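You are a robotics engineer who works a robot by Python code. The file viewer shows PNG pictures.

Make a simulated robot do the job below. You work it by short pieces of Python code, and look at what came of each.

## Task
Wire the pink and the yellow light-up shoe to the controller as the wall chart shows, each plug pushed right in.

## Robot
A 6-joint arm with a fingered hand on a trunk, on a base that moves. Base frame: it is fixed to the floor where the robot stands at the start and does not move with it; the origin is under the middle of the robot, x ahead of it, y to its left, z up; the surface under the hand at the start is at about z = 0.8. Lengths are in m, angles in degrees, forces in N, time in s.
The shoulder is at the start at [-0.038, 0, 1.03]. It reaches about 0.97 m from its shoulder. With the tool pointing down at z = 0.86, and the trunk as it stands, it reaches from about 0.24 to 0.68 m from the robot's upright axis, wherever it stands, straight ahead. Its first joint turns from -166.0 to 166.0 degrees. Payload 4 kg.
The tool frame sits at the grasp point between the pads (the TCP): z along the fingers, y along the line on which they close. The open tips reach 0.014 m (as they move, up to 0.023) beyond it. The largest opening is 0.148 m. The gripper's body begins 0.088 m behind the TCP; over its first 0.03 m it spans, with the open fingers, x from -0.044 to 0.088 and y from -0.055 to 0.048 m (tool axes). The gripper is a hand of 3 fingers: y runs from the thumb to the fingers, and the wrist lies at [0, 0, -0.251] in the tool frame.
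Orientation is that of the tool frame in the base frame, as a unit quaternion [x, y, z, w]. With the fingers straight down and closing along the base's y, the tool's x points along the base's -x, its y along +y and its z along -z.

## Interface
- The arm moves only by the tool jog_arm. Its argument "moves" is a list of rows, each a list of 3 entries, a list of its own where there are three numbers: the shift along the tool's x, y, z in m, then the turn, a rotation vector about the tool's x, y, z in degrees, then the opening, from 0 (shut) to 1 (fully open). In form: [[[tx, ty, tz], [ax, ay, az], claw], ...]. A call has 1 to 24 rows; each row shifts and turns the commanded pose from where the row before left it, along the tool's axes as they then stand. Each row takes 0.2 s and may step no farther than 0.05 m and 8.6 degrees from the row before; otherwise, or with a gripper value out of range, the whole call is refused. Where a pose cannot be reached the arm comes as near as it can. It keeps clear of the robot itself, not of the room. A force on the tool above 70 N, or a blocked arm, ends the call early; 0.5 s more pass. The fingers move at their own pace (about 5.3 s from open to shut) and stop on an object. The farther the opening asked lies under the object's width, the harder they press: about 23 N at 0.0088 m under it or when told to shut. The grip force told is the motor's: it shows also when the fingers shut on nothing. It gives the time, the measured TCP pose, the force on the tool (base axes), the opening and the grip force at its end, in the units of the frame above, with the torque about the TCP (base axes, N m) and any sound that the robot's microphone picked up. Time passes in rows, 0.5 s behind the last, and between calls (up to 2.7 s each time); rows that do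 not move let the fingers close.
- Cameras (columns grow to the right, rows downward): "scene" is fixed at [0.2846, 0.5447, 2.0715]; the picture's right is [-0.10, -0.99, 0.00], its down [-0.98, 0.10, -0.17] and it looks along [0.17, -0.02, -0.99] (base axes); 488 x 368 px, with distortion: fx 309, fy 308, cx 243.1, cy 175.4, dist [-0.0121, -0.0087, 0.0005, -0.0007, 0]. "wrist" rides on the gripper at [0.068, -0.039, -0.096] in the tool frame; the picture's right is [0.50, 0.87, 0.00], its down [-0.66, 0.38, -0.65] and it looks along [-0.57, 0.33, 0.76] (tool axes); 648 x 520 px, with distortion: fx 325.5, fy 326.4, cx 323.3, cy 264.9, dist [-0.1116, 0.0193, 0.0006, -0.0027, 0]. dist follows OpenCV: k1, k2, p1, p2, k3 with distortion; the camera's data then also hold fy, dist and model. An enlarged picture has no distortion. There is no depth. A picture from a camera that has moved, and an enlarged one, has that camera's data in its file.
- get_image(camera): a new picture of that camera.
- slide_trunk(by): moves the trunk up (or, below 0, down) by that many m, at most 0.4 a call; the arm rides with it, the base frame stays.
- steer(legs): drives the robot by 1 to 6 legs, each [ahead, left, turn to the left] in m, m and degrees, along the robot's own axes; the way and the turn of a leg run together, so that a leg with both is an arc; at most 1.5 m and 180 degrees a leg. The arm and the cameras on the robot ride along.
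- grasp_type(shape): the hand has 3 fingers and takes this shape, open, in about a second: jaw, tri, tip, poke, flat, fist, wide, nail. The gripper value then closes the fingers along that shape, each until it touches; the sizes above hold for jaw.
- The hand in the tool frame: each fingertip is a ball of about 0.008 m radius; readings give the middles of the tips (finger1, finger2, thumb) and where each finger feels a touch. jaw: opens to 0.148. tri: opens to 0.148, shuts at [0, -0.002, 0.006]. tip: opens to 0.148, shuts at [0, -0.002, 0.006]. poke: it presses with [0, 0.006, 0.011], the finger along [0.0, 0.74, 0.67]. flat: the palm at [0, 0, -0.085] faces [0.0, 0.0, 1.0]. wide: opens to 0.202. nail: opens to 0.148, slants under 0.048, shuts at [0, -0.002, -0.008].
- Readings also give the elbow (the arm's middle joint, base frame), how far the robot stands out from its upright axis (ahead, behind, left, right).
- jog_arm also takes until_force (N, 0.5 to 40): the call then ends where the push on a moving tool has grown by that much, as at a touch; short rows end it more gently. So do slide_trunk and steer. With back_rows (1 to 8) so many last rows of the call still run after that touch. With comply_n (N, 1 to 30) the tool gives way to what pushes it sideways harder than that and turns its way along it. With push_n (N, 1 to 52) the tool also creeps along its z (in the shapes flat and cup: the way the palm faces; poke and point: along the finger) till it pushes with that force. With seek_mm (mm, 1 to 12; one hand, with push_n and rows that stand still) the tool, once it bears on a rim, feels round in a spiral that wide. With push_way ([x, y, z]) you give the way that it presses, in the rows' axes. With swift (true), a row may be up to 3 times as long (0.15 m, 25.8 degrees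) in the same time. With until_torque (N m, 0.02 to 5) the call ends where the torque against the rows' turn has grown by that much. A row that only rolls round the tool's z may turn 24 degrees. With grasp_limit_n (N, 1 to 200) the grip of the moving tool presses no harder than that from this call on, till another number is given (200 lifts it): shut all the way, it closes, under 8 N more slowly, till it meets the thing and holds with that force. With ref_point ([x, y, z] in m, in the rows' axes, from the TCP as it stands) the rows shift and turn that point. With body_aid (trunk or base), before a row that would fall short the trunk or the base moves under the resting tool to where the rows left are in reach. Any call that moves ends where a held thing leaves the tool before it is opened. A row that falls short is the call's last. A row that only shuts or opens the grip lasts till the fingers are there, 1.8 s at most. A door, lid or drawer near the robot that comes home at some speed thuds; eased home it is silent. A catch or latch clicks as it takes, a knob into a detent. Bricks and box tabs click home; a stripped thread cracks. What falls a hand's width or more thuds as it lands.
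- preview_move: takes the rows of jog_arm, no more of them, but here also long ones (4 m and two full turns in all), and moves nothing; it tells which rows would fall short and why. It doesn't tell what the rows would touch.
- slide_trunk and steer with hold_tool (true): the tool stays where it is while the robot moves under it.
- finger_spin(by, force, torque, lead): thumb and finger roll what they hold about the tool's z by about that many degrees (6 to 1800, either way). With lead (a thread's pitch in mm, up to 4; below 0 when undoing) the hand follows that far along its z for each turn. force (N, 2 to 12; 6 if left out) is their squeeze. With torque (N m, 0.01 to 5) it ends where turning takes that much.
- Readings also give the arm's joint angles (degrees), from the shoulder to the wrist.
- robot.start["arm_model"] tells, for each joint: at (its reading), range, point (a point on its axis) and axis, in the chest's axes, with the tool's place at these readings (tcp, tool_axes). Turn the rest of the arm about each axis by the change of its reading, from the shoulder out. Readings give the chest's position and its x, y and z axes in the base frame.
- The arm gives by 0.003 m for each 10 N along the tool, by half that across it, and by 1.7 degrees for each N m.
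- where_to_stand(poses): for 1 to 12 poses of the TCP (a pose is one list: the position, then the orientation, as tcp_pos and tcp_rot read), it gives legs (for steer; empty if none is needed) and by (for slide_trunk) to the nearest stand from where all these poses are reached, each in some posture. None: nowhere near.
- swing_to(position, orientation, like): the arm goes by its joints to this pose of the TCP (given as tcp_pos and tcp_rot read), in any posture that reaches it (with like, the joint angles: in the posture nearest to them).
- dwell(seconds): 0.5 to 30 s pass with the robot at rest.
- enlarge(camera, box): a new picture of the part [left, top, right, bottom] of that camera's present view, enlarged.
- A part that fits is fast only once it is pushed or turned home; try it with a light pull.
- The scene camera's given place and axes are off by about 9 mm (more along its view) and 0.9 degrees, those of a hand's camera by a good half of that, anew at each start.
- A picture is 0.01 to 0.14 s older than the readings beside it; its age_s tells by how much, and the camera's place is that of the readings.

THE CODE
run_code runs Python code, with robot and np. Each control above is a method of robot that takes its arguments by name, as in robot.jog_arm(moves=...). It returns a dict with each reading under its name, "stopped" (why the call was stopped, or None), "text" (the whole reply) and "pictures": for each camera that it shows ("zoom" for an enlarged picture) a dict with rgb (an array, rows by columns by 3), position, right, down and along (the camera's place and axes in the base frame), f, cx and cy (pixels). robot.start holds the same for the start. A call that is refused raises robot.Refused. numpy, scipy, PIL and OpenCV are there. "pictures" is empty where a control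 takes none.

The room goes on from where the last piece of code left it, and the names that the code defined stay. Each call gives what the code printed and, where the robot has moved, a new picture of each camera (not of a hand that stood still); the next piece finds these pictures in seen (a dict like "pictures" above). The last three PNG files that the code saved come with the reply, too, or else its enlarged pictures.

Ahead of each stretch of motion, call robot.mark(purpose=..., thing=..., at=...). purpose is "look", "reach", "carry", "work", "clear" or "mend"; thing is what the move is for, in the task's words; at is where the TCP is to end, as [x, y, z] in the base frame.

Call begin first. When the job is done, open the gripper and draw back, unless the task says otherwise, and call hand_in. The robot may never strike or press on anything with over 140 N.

Request:
begin()

```text
The code runs in /workdir/runs/start0.
clock: 0.0
tcp_pos: [0.335, 0.0856, 1.1014]
tcp_rot: [0.0, 1.0, 0.0, -0.001]
force: [0.6, -0.3, 0.8]
wrist_torque: [-0.01, -0.01, 0.0]
grip_width: 0.148
finger_force: 0.0
shape: jaw
fingertips: [[0.0711, 0.0409, 0.0062], [-0.0711, 0.0415, 0.0062], [0.0003, -0.0821, 0.0059]]
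joint angles: [-15.5, -10.2, 0.0, 104.9, -2.9, 75.0, -74.0]
elbow: [0.0021, -0.0085, 1.4028]
trunk travel left (down, up): [-0.181, 0.136]
robot x, y, heading: [-0.0002, -0.002, -0.0]
stands out: [0.418, 0.312, 0.339, 0.26]
chest position: [-0.068, -0.0003, 1.0367]
chest axes: [[0.9826, 0.0, -0.1855], [0.0, 1.0, 0.0], [0.1855, 0.0, 0.9826]]
at 0 s; pictures: scene, wrist
```

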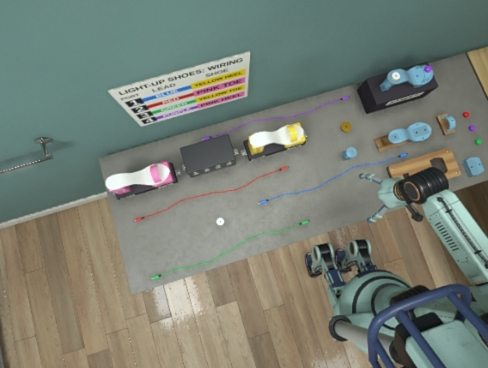

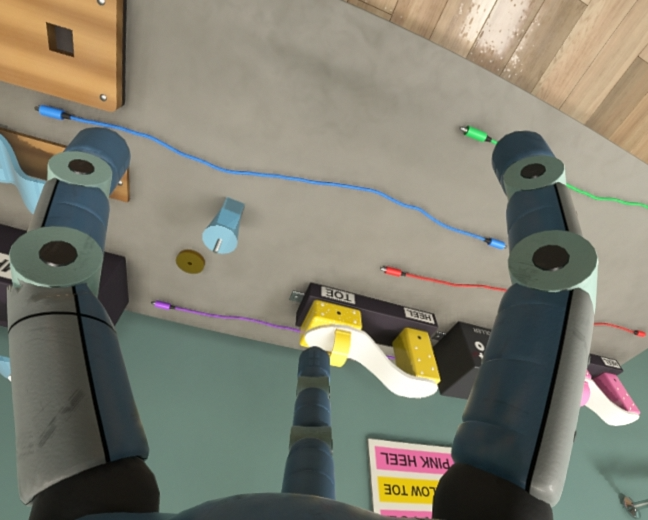

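```python
import numpy as np, cv2
from PIL import Image
print(robot.start.keys())
print(robot.start['arm_model'])
for k,v in robot.start['pictures'].items():
    print(k,{a:b for a,b in v.items() if a!='rgb'})
def sv(p,name):
    Image.fromarray(np.asarray(p['rgb']).astype(np.uint8)).save(name)
r=robot.enlarge(camera='scene',box=[100,40,260,140]); sv(r['pictures']['zoom'],'a.png')
print({a:b for a,b in r['pictures']['zoom'].items() if a!='rgb'}, r['pictures']['zoom']['rgb'].shape)
r=robot.enlarge(camera='scene',box=[95,115,215,215]); sv(r['pictures']['zoom'],'b.png')
r=robot.enlarge(camera='scene',box=[195,95,315,195]); sv(r['pictures']['zoom'],'c.png')
```

```text
dict_keys(['stopped', 'text', 'clock', 'tcp_pos', 'tcp_rot', 'force', 'wrist_torque', 'grip_width', 'finger_force', 'shape', 'fingertips', 'joint angles', 'elbow', 'trunk travel left (down, up)', 'robot x, y, heading', 'stands out', 'chest position', 'chest axes', 'pictures', 'arm_model'])
{'at': [-15.53, -10.22, 0.0, 104.91, -2.95, 75.01, -73.96], 'range': [[-164.0, 164.0], [-84.0, 118.0], [0.0, 0.0], [2.0, 147.0], [-164.0, 164.0], [-115.0, 115.0], [-172.0, 172.0]], 'point': [[0.03, 0.0, -0.1675], [0.03, 0.0, 0.0], [0.0108, -0.0053, 0.1105], [0.0021, -0.0078, 0.3752], [0.1113, 0.0226, 0.4041], [0.3369, 0.0853, 0.3848], [0.3499, 0.0853, 0.3161]], 'axis': [[0.0, 0.0, -1.0], [-0.2678, 0.9635, 0.0], [0.0, 0.0, 0.0], [-0.2678, 0.9635, 0.0], [0.9603, 0.2669, -0.0818], [-0.2715, 0.9611, -0.0513], [0.1857, 0.0001, -0.9826]], 'slides': [False, False, False, False, False, False, False], 'tcp': [0.3835, 0.0853, 0.1385], 'tool_axes': [[-0.9826, 0.0, -0.1857], [0.0, 1.0, 0.0001], [0.1857, 0.0001, -0.9826]]}
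scene {'position': array([0.2846, 0.5447, 2.0715]), 'right': array([-0.103 , -0.9947,  0.    ]), 'down': array([-0.9809,  0.1016, -0.1661]), 'along': array([ 0.1653, -0.0171, -0.9861]), 'f': 309.0, 'cx': 243.1, 'cy': 175.4, 'fy': 308.0, 'dist': array([-0.0121, -0.0087,  0.0005, -0.0007,  0.    ]), 'model': 'radial', 'age_s': 0.049}
wrist {'position': array([0.2674, 0.0462, 1.1984]), 'right': array([-5.007e-01,  8.656e-01,  6.000e-04]), 'down': array([0.6546, 0.3782, 0.6546]), 'along': array([ 0.5664,  0.3282, -0.756 ]), 'f': 325.5, 'cx': 323.3, 'cy': 264.9, 'fy': 326.4, 'dist': array([-0.1116,  0.0193,  0.0006, -0.0027,  0.    ]), 'model': 'radial', 'age_s': 0.048}
{'position': array([0.2846, 0.5447, 2.0715]), 'right': array([-0.103 , -0.9947,  0.    ]), 'down': array([-0.9809,  0.1016, -0.1661]), 'along': array([ 0.1653, -0.0171, -0.9861]), 'f': 937.0, 'cx': 436.4, 'cy': 447.4, 'age_s': 0.049} (372, 488, 3)
at 0 s; pictures: a.png, b.png, c.png
```

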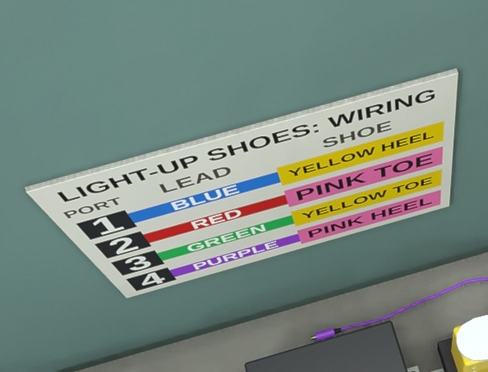

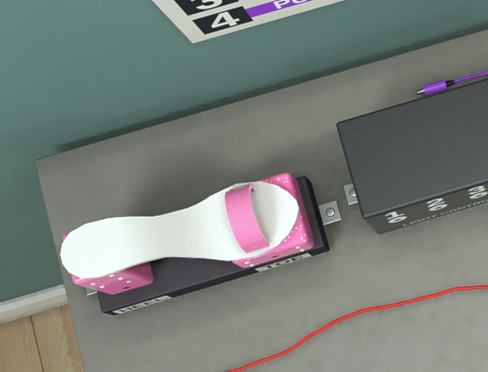

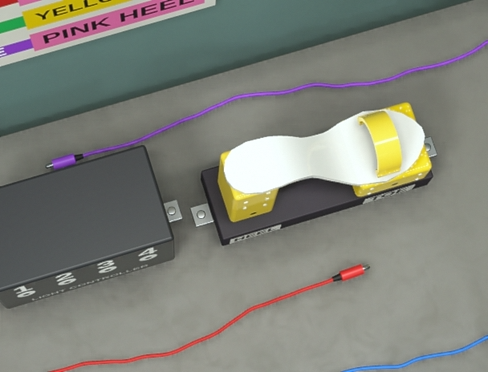

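```python
def zoom(cam,box,name=None,scale=2):
    r=robot.enlarge(camera=cam,box=list(box)); p=r['pictures']['zoom']
    if name:
        im=Image.fromarray(np.asarray(p['rgb']).astype(np.uint8))
        im=im.resize((im.width*scale,im.height*scale),Image.LANCZOS); im.save(name)
    return p
z1=zoom('scene',[170,125,250,185],'a.png')
z2=zoom('scene',[102,150,182,210],'b.png')
z3=zoom('scene',[235,110,315,170],'c.png')
```

```text
at 0 s; pictures: a.png, b.png, c.png
```

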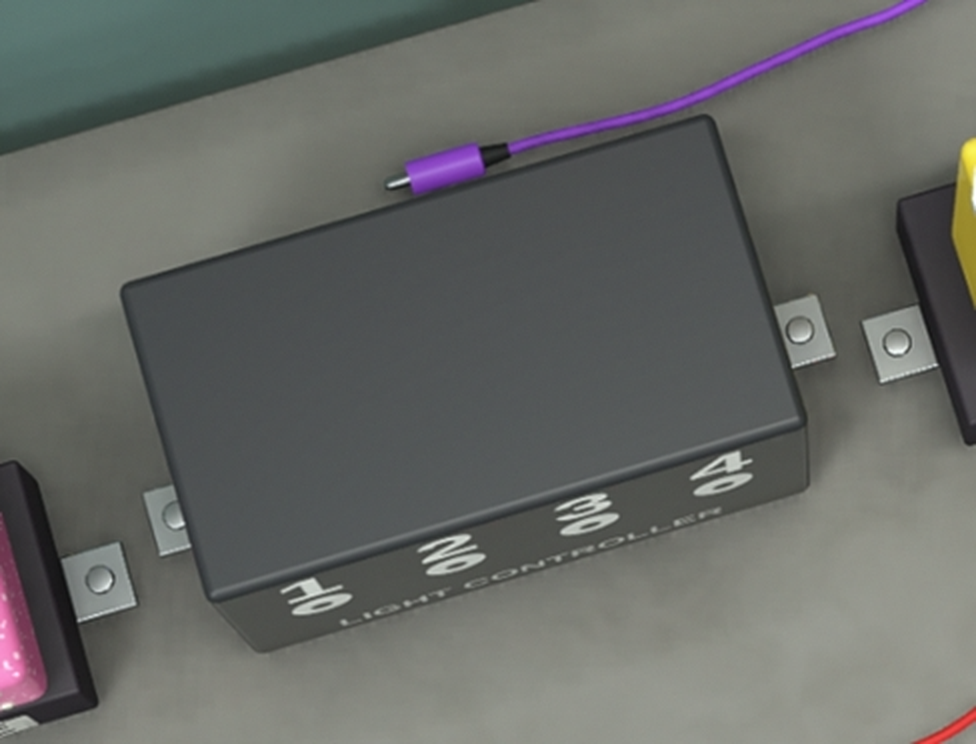

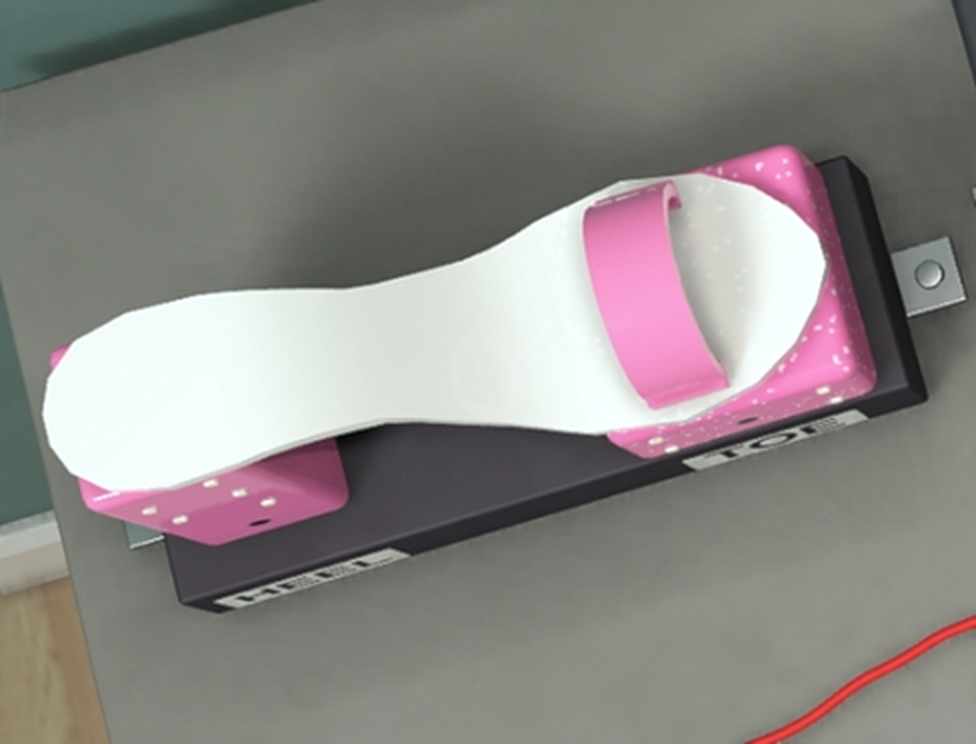

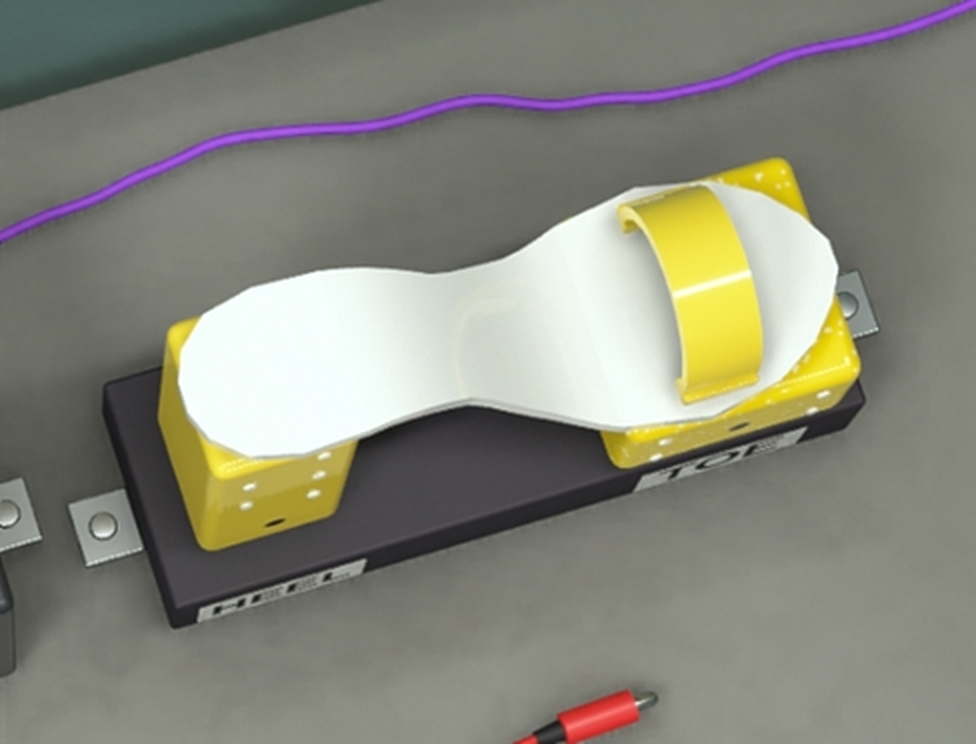

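```python
w1=zoom('wrist',[280,270,460,410],'a.png')
w2=zoom('wrist',[440,100,548,186],'b.png')
w3=zoom('wrist',[20,70,128,156],'c.png')
```

```text
at 0 s; pictures: a.png, b.png, c.png
```

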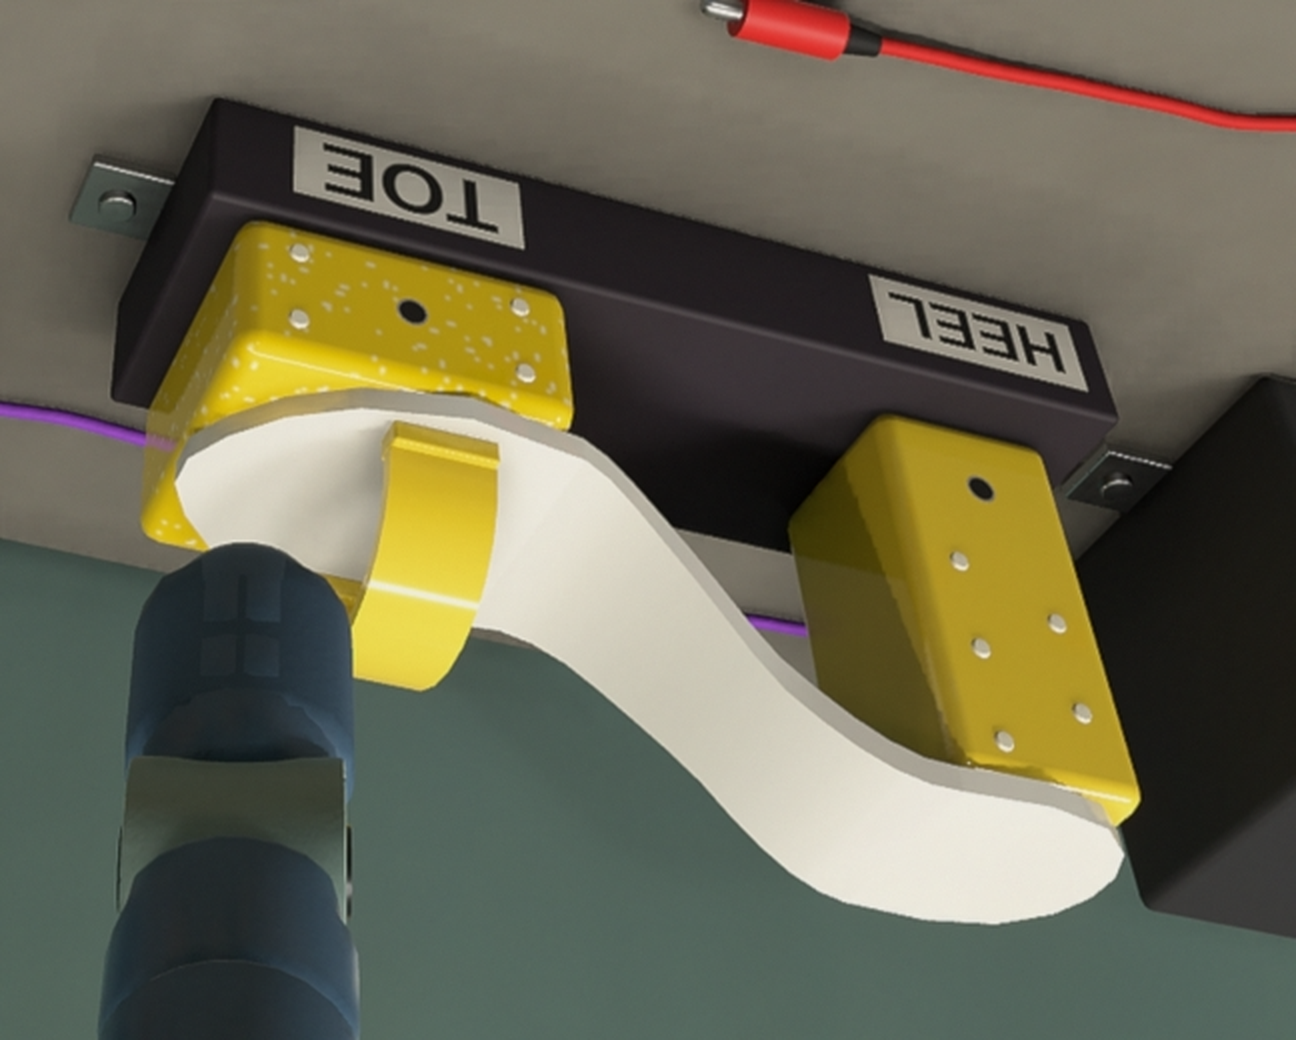

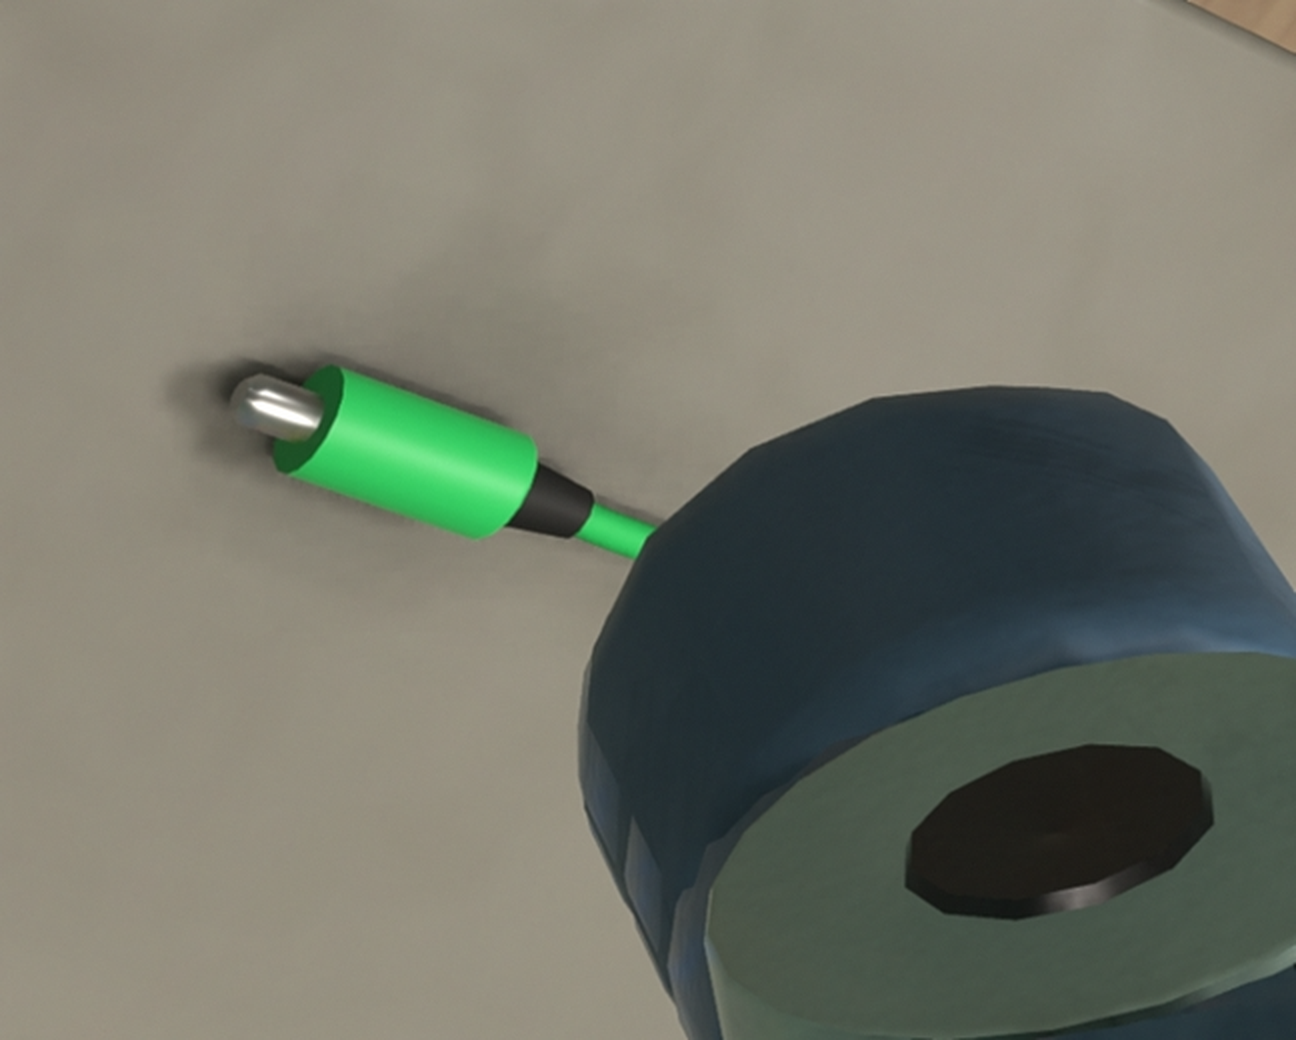

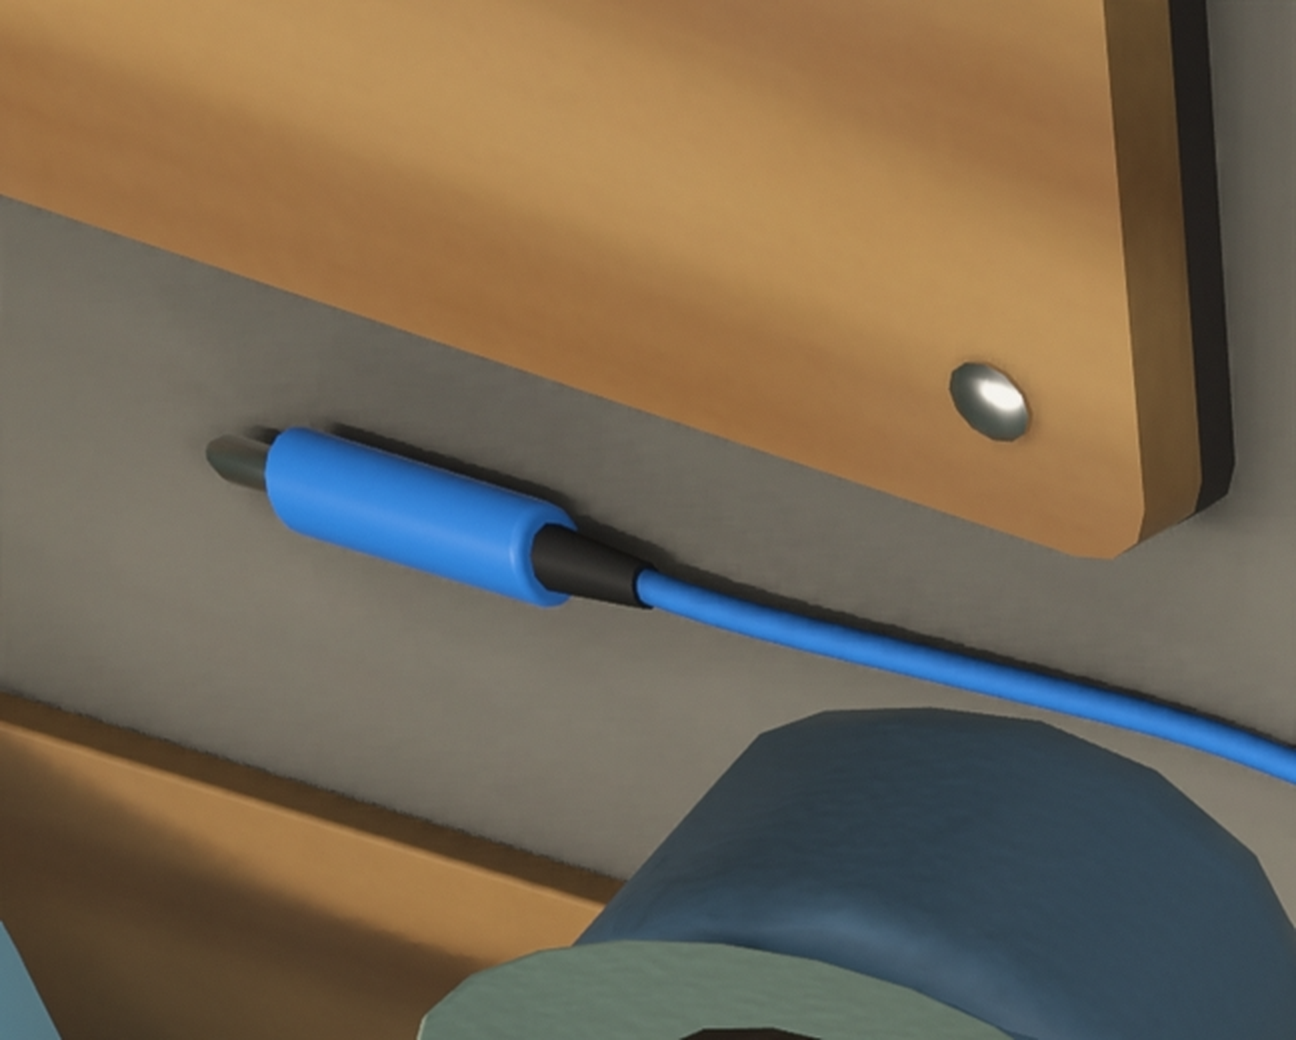

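```python
from scipy.spatial.transform import Rotation as Rot
from PIL import ImageDraw
def camR(p):
    M=np.stack([p['right'],p['down'],p['along']],1).astype(float)
    u,s,vt=np.linalg.svd(M); return u@vt
def ray(p,u,v):
    fy=p.get('fy',p['f'])
    if 'dist' in p:
        K=np.array([[p['f'],0,p['cx']],[0,fy,p['cy']],[0,0,1.]])
        x,y=cv2.undistortPointsIter(np.array([[[u,v]]],float),K,np.array(p['dist'],float),None,None,(3,100,1e-9))[0,0]
    else: x,y=(u-p['cx'])/p['f'],(v-p['cy'])/fy
    d=camR(p)@np.array([x,y,1.]); return np.array(p['position'],float),d/np.linalg.norm(d)
def onz(p,u,v,z):
    o,d=ray(p,u,v); return o+d*(z-o[2])/d[2]
def proj(p,X):
    c=camR(p).T@(np.asarray(X,float)-p['position']); x,y=c[0]/c[2],c[1]/c[2]
    if 'dist' in p:
        k1,k2,p1,p2,k3=p['dist']; r2=x*x+y*y; k=1+k1*r2+k2*r2*r2+k3*r2**3
        x,y=x*k+2*p1*x*y+p2*(r2+2*x*x), y*k+p1*(r2+2*y*y)+2*p2*x*y
    return np.array([p['f']*x+p['cx'],p.get('fy',p['f'])*y+p['cy']])
def tri(rays):
    A=np.zeros((3,3));b=np.zeros(3)
    for o,d in rays:
        M=np.eye(3)-np.outer(d,d);A+=M;b+=M@o
    X=np.linalg.solve(A,b)
    return X,[round(float(np.linalg.norm(np.cross(X-o,d))),4) for o,d in rays]
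np.set_printoptions(precision=4,suppress=True,linewidth=160)
S0=robot.start['pictures']['scene'];W0=robot.start['pictures']['wrist']
pl={'redL':(140,219),'redR':(284,169),'blueL':(264,202),'blueR':(402,156),'greenL':(156,277),'greenR':(304,223),'purpL':(207,138),'purpR':(345,99)}
PZ={}
sheet=Image.new('RGB',(488*4,372*2))
for i,(k,(u,v)) in enumerate(pl.items()):
    p=zoom('scene',[u-20,v-15,u+20,v+15]);PZ[k]=p
    sheet.paste(Image.fromarray(p['rgb']),((i//2)*488,(i%2)*372))
    print(k,onz(S0,u,v,0.807),p['f'],p['rgb'].shape)
sheet.save('a.png')
h=lambda x:(x-0.5)/2
print('toe',tri([ray(z3,h(738),h(427)),ray(w1,h(412),h(312))]))
print('heel',tri([ray(z3,h(275),h(523)),ray(w1,h(981),h(488))]))
print('redtip',tri([ray(z3,h(657),h(697)),ray(w1,h(701),h(7))]))
print('screw',tri([ray(z3,h(103),h(525)),ray(w1,h(1118),h(487))]))
print('screw',tri([ray(z3,h(848),h(305)),ray(w1,h(116),h(207))]))
```

```text
redL [0.3606 0.9573 0.807 ] 3754.0 (372, 488, 3)
redR [0.5059 0.3505 0.807 ] 3770.2 (372, 488, 3)
blueL [0.3776 0.4491 0.807 ] 3762.1 (372, 488, 3)
blueR [ 0.5104 -0.1522  0.807 ] 3706.3 (372, 488, 3)
greenL [0.127  0.9057 0.807 ] 3746.0 (372, 488, 3)
greenR [0.2761 0.2977 0.807 ] 3762.1 (372, 488, 3)
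purpL [0.6727 0.6583 0.807 ] 3770.2 (372, 488, 3)
purpR [0.7869 0.0474 0.807 ] 3730.0 (372, 488, 3)
toe (array([0.6089, 0.2862, 0.8339]), [0.0118, 0.0118])
heel (array([0.5912, 0.4489, 0.8372]), [0.0107, 0.0107])
redtip (array([0.5279, 0.3193, 0.7824]), [0.0101, 0.0101])
screw (array([0.599 , 0.5085, 0.8124]), [0.0066, 0.0066])
screw (array([0.662 , 0.2297, 0.7827]), [0.0123, 0.0123])
at 0 s; pictures: a.png
```

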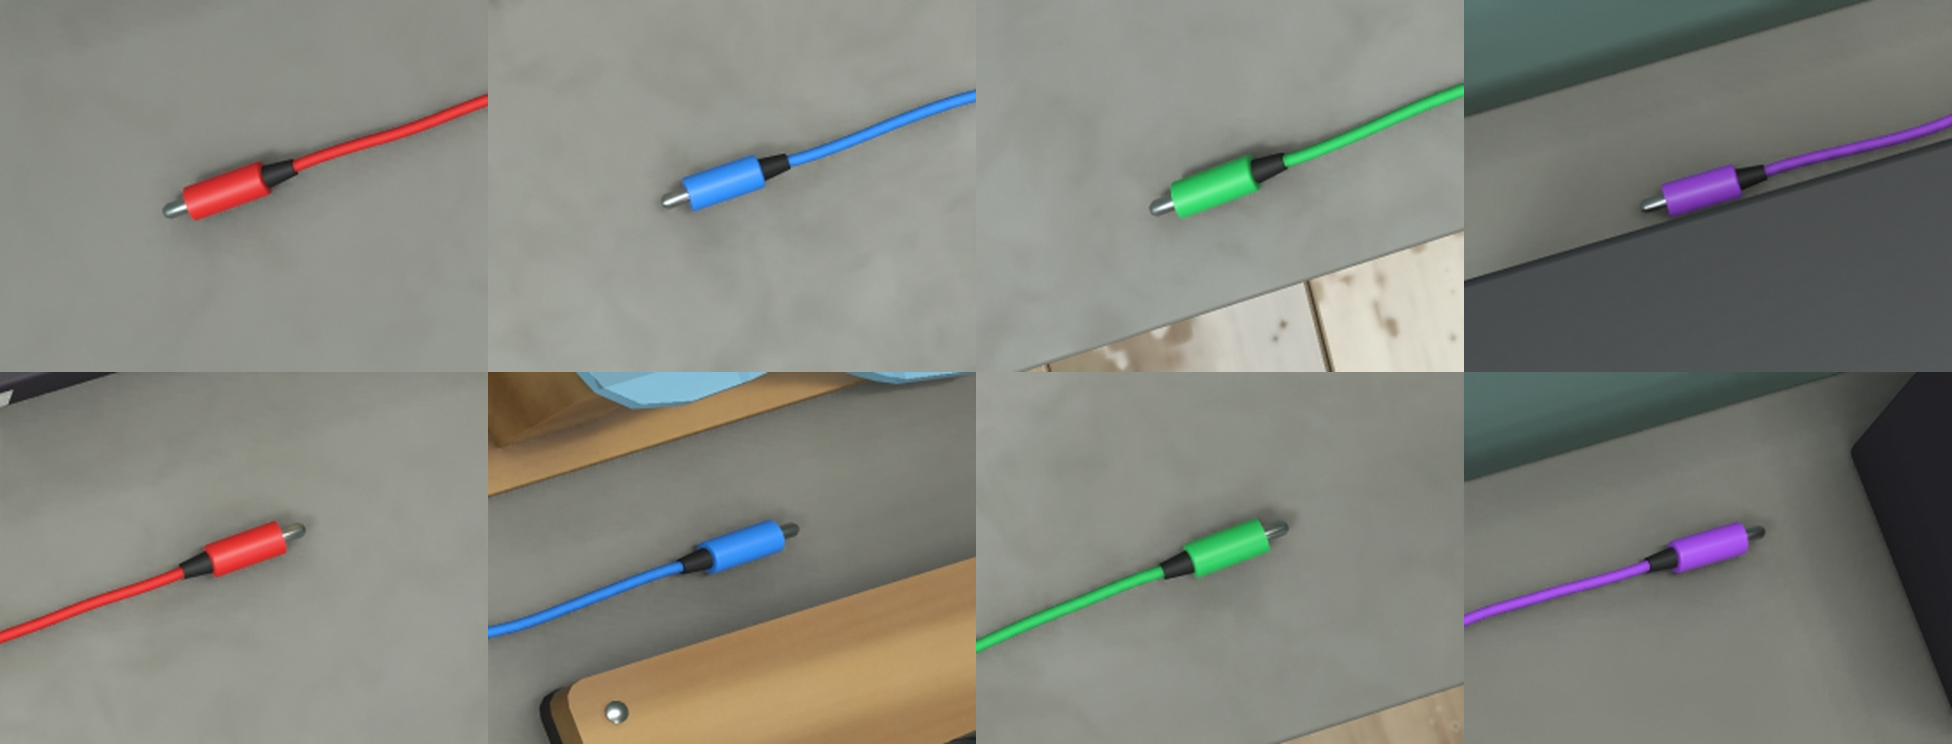

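```python
f1=zoom('scene',[352,160,452,235],'a.png')
f2=zoom('wrist',[210,335,430,515],'b.png')
f3=zoom('wrist',[420,120,648,310],'c.png')
for q in [(98.5,157),(128.5,293),(300,241),(350,88)]: print(q,onz(S0,*q,0.8))
```

```text
(98.5, 157) [0.6395 1.1221 0.8   ]
(128.5, 293) [0.0762 1.0192 0.8   ]
(300, 241) [0.2064 0.3221 0.8   ]
(350, 88) [0.8384 0.0144 0.8   ]
at 0 s; pictures: a.png, b.png, c.png
```

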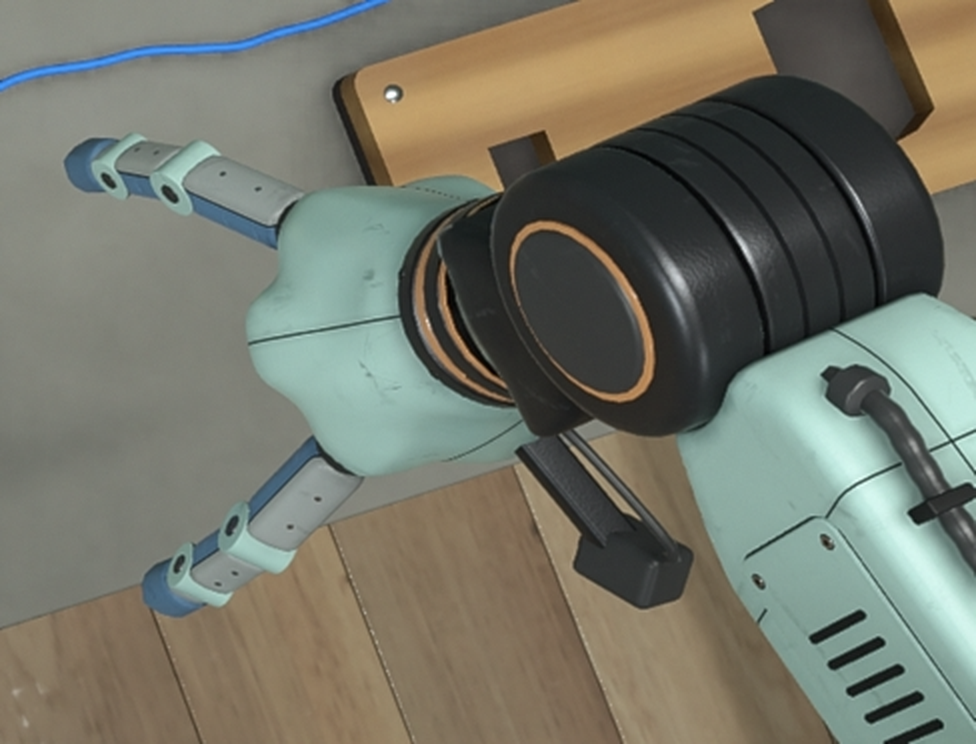

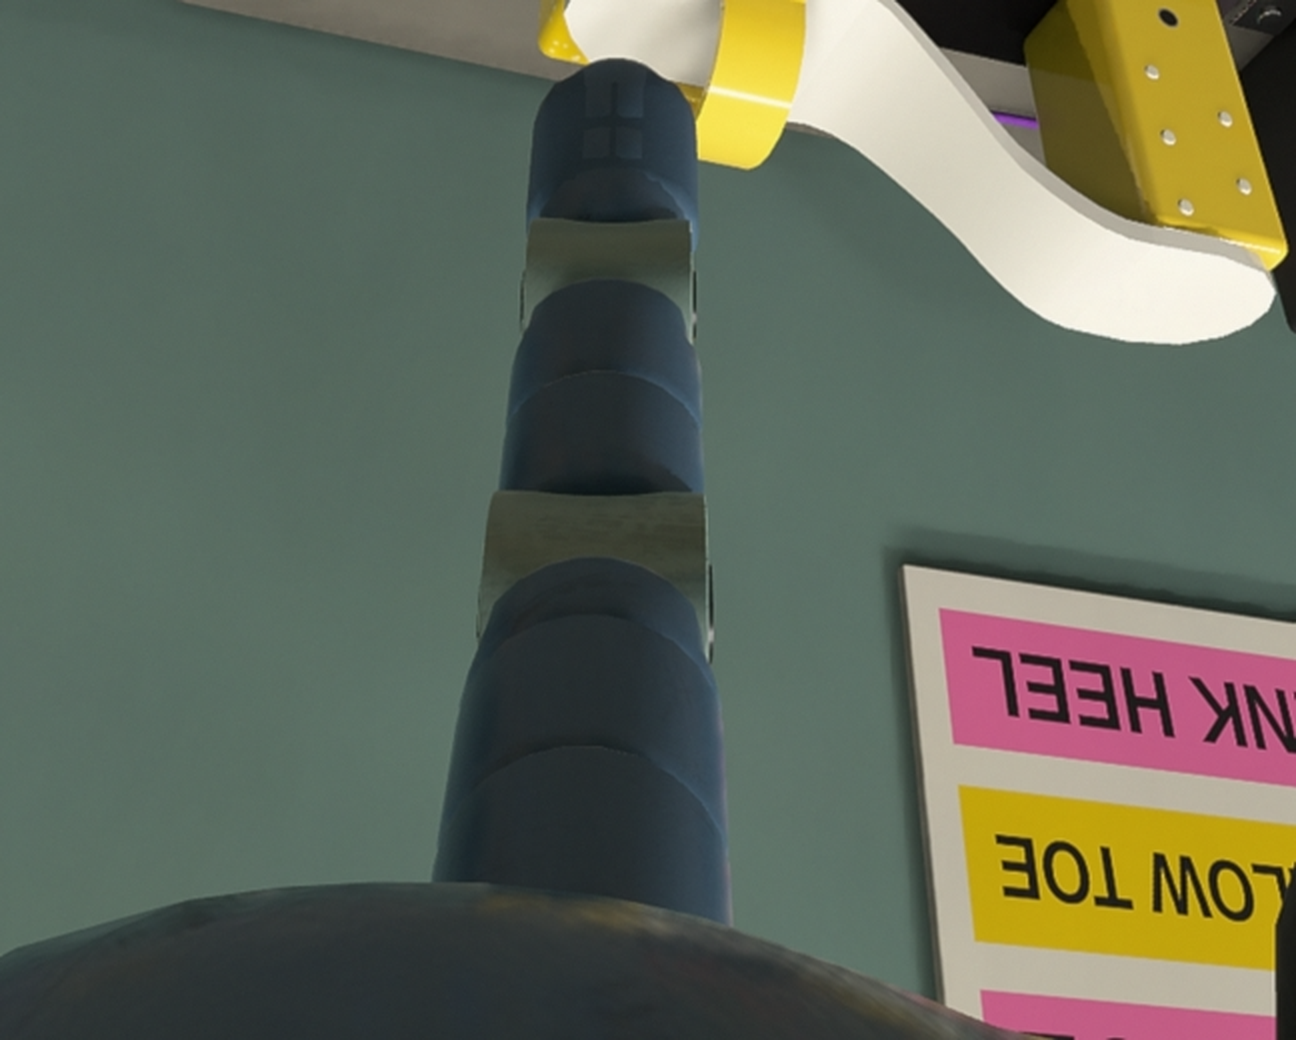

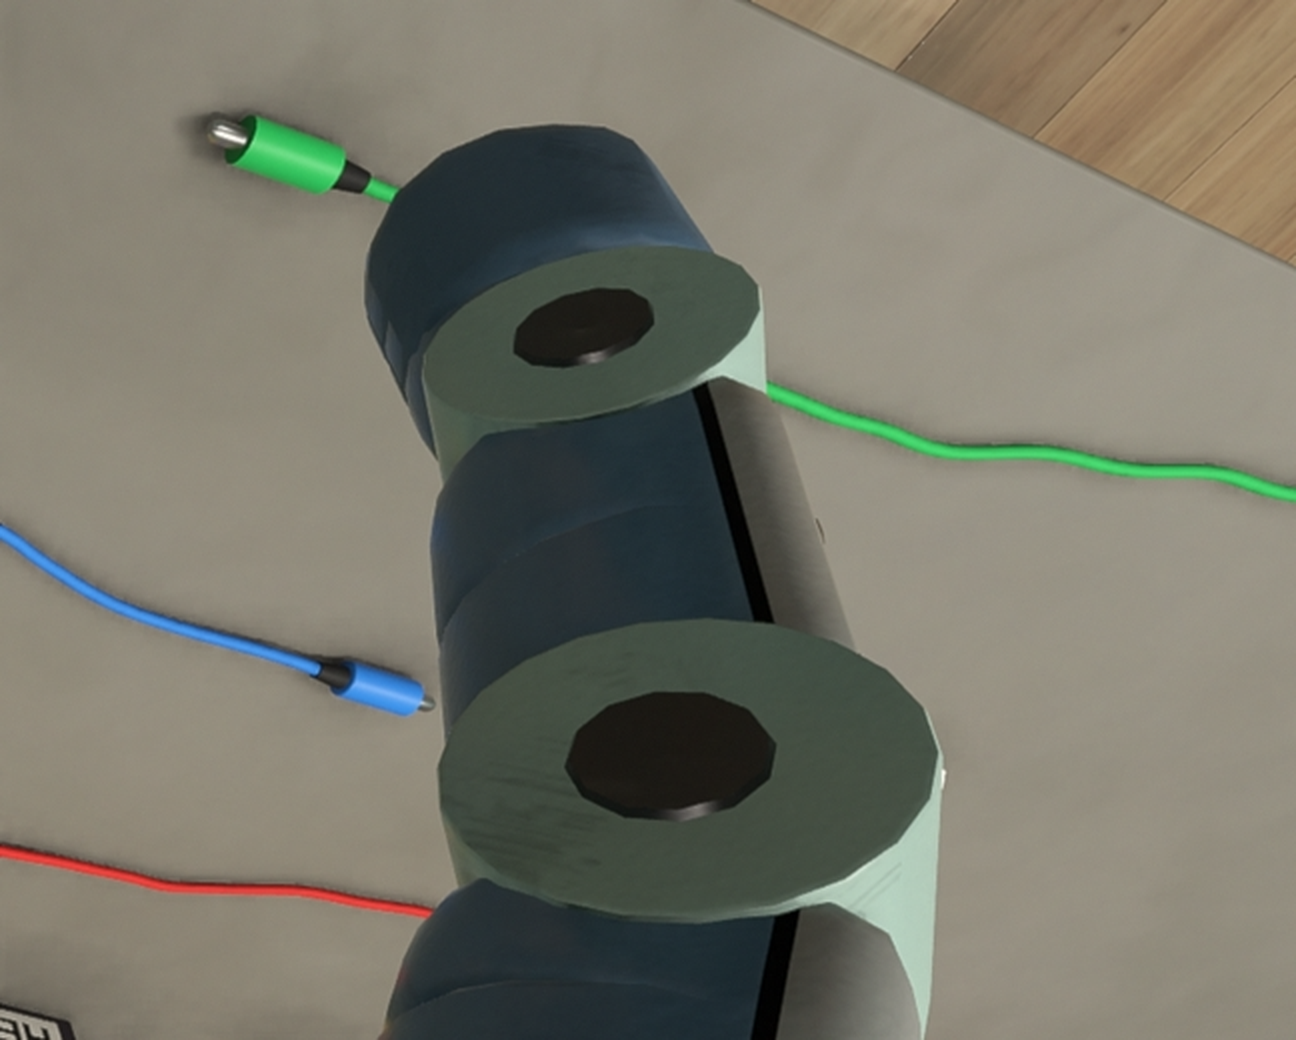

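```python
f4=zoom('scene',[288,218,488,368],'a.png')
f5=zoom('scene',[320,50,488,190],'b.png')
f6=zoom('scene',[195,203,245,241],'c.png')
TH=np.radians(10.3)
Rt=Rot.from_euler('z',TH).as_matrix()
T=lambda X:Rt.T@np.asarray(X)
for q in [(0,228),(100,199)]: print(q,T(onz(S0,*q,0.0)))
for k,(u,v) in pl.items(): print(k,T(onz(S0,u,v,0.806)))
print('ctrl bottom',T(onz(z1,h(258),h(652),0.8)),T(onz(z1,h(808),h(488),0.8)))
for z in (0.88,0.89,0.9,0.91,0.92):
    print(z,[T(onz(z1,h(u),h(v),z))[:2] for u,v in [(212,600),(806,422),(713,115),(122,288)]])
for z in (0.84,0.85,0.86):
    print(z,[T(onz(z1,h(u),h(v),z))[:2] for u,v in [(321,603),(456,563),(589,523),(722,483)]])
    print('   ',[T(onz(p,h(u),h(v),z))[:2] for p,u,v in [(z2,260,522),(z2,748,420),(z3,275,523),(z3,738,427)]])
print('plinths',T(onz(z2,h(215),h(613),0.8)),T(onz(z2,h(928),h(402),0.8)),T(onz(z3,h(173),h(629),0.8)),T(onz(z3,h(850),h(428),0.8)))
```

```text
(0, 228) [0.823  2.0449 0.    ]
(100, 199) [0.8264 1.3568 0.    ]
redL [0.5261 0.8777 0.806 ]
redR [0.5606 0.2542 0.806 ]
blueL [0.4519 0.3743 0.806 ]
blueR [ 0.4751 -0.2416  0.806 ]
greenL [0.2868 0.8687 0.806 ]
greenR [0.3249 0.2433 0.806 ]
purpL [0.7799 0.5275 0.806 ]
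purpR [ 0.783  -0.0945  0.806 ]
ctrl bottom [0.6337 0.6363 0.8   ] [0.6362 0.44   0.8   ]
0.88 [array([0.6381, 0.6367]), array([0.641 , 0.4374]), array([0.7487, 0.4383]), array([0.7462, 0.639 ])]
0.89 [array([0.6359, 0.6354]), array([0.6388, 0.4378]), array([0.7456, 0.4387]), array([0.7431, 0.6377])]
0.9 [array([0.6337, 0.6342]), array([0.6366, 0.4382]), array([0.7425, 0.4391]), array([0.74  , 0.6364])]
0.91 [array([0.6315, 0.6329]), array([0.6344, 0.4386]), array([0.7393, 0.4395]), array([0.7369, 0.6352])]
0.92 [array([0.6293, 0.6316]), array([0.6322, 0.439 ]), array([0.7362, 0.4399]), array([0.7338, 0.6339])]
0.84 [array([0.6357, 0.6073]), array([0.6363, 0.5608]), array([0.637 , 0.5147]), array([0.6377, 0.4685])]
    [array([0.6451, 0.908 ]), array([0.6332, 0.7454]), array([0.6528, 0.3434]), array([0.6411, 0.1837])]
0.85 [array([0.6336, 0.6063]), array([0.6342, 0.5602]), array([0.6349, 0.5145]), array([0.6356, 0.4686])]
    [array([0.643 , 0.9045]), array([0.6311, 0.7433]), array([0.6506, 0.3445]), array([0.6389, 0.1861])]
0.86 [array([0.6315, 0.6053]), array([0.6321, 0.5596]), array([0.6328, 0.5142]), array([0.6335, 0.4687])]
    [array([0.6408, 0.9011]), array([0.6291, 0.7412]), array([0.6483, 0.3457]), array([0.6368, 0.1886])]
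plinths [0.6278 0.9431 0.8   ] [0.6304 0.6933 0.8   ] [0.6356 0.3834 0.8   ] [0.6384 0.1365 0.8   ]
at 0 s; pictures: a.png, b.png, c.png
```

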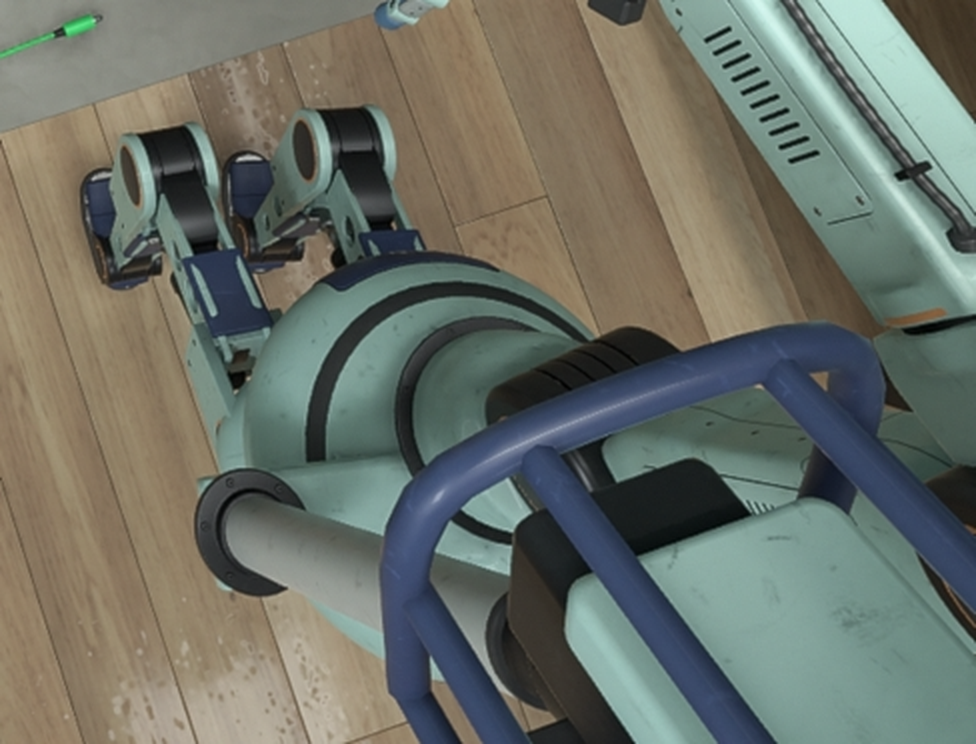

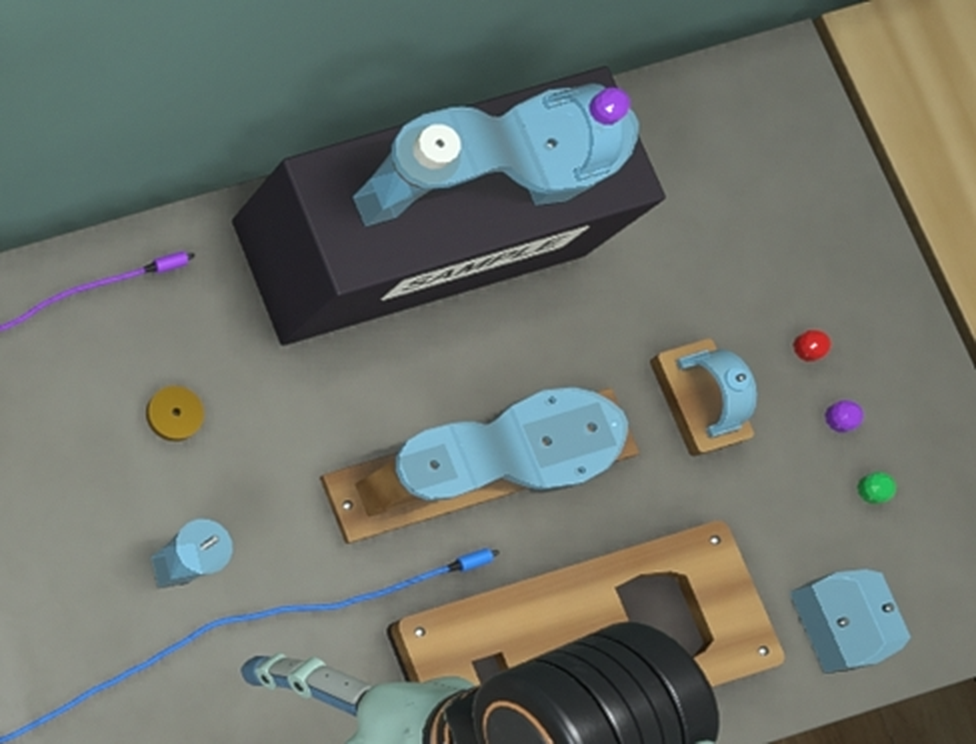

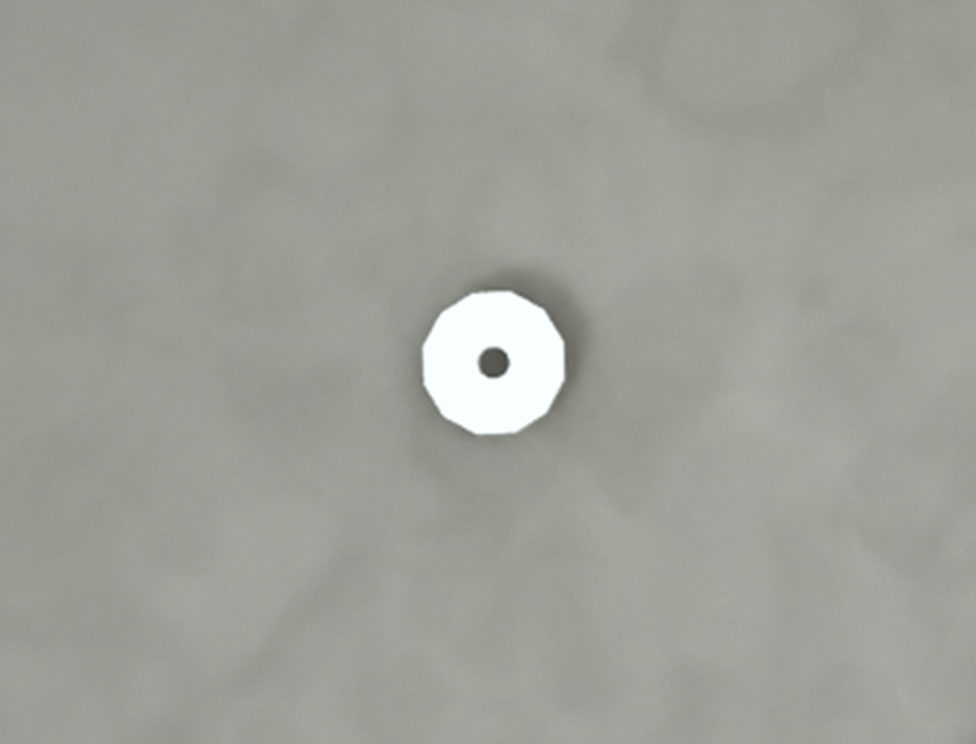

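```python
def zat(cam,u,v,k=6):
    W,H=(648,520) if cam=='wrist' else (488,368)
    w,hh=W/k/2,H/k/2
    u=min(max(u,w),W-w);v=min(max(v,hh),H-hh)
    return zoom(cam,[int(round(u-w)),int(round(v-hh)),int(round(u+w)),int(round(v+hh))])
def sheet_of(ps,name,cols=3):
    H,W=ps[0]['rgb'].shape[:2]; rows=(len(ps)+cols-1)//cols
    s=Image.new('RGB',(W*min(cols,len(ps)),H*rows))
    for i,p in enumerate(ps): s.paste(Image.fromarray(p.get('draw',p['rgb'])),((i%cols)*W,(i//cols)*H))
    s.save(name)
WZ0=[zat('wrist',*q) for q in [(205,245),(160,305),(392,272),(490,242),(630,335),(110,185)]]
sheet_of(WZ0,'a.png')
SZ0=[zat('scene',*q) for q in [(365,145),(385,195)]]
for p,n in zip(SZ0,'bc'):
    im=Image.fromarray(p['rgb']); im.resize((im.width*3,im.height*3),Image.LANCZOS).save(n+'.png')
```

```text
at 0 s; pictures: a.png, b.png, c.png
```

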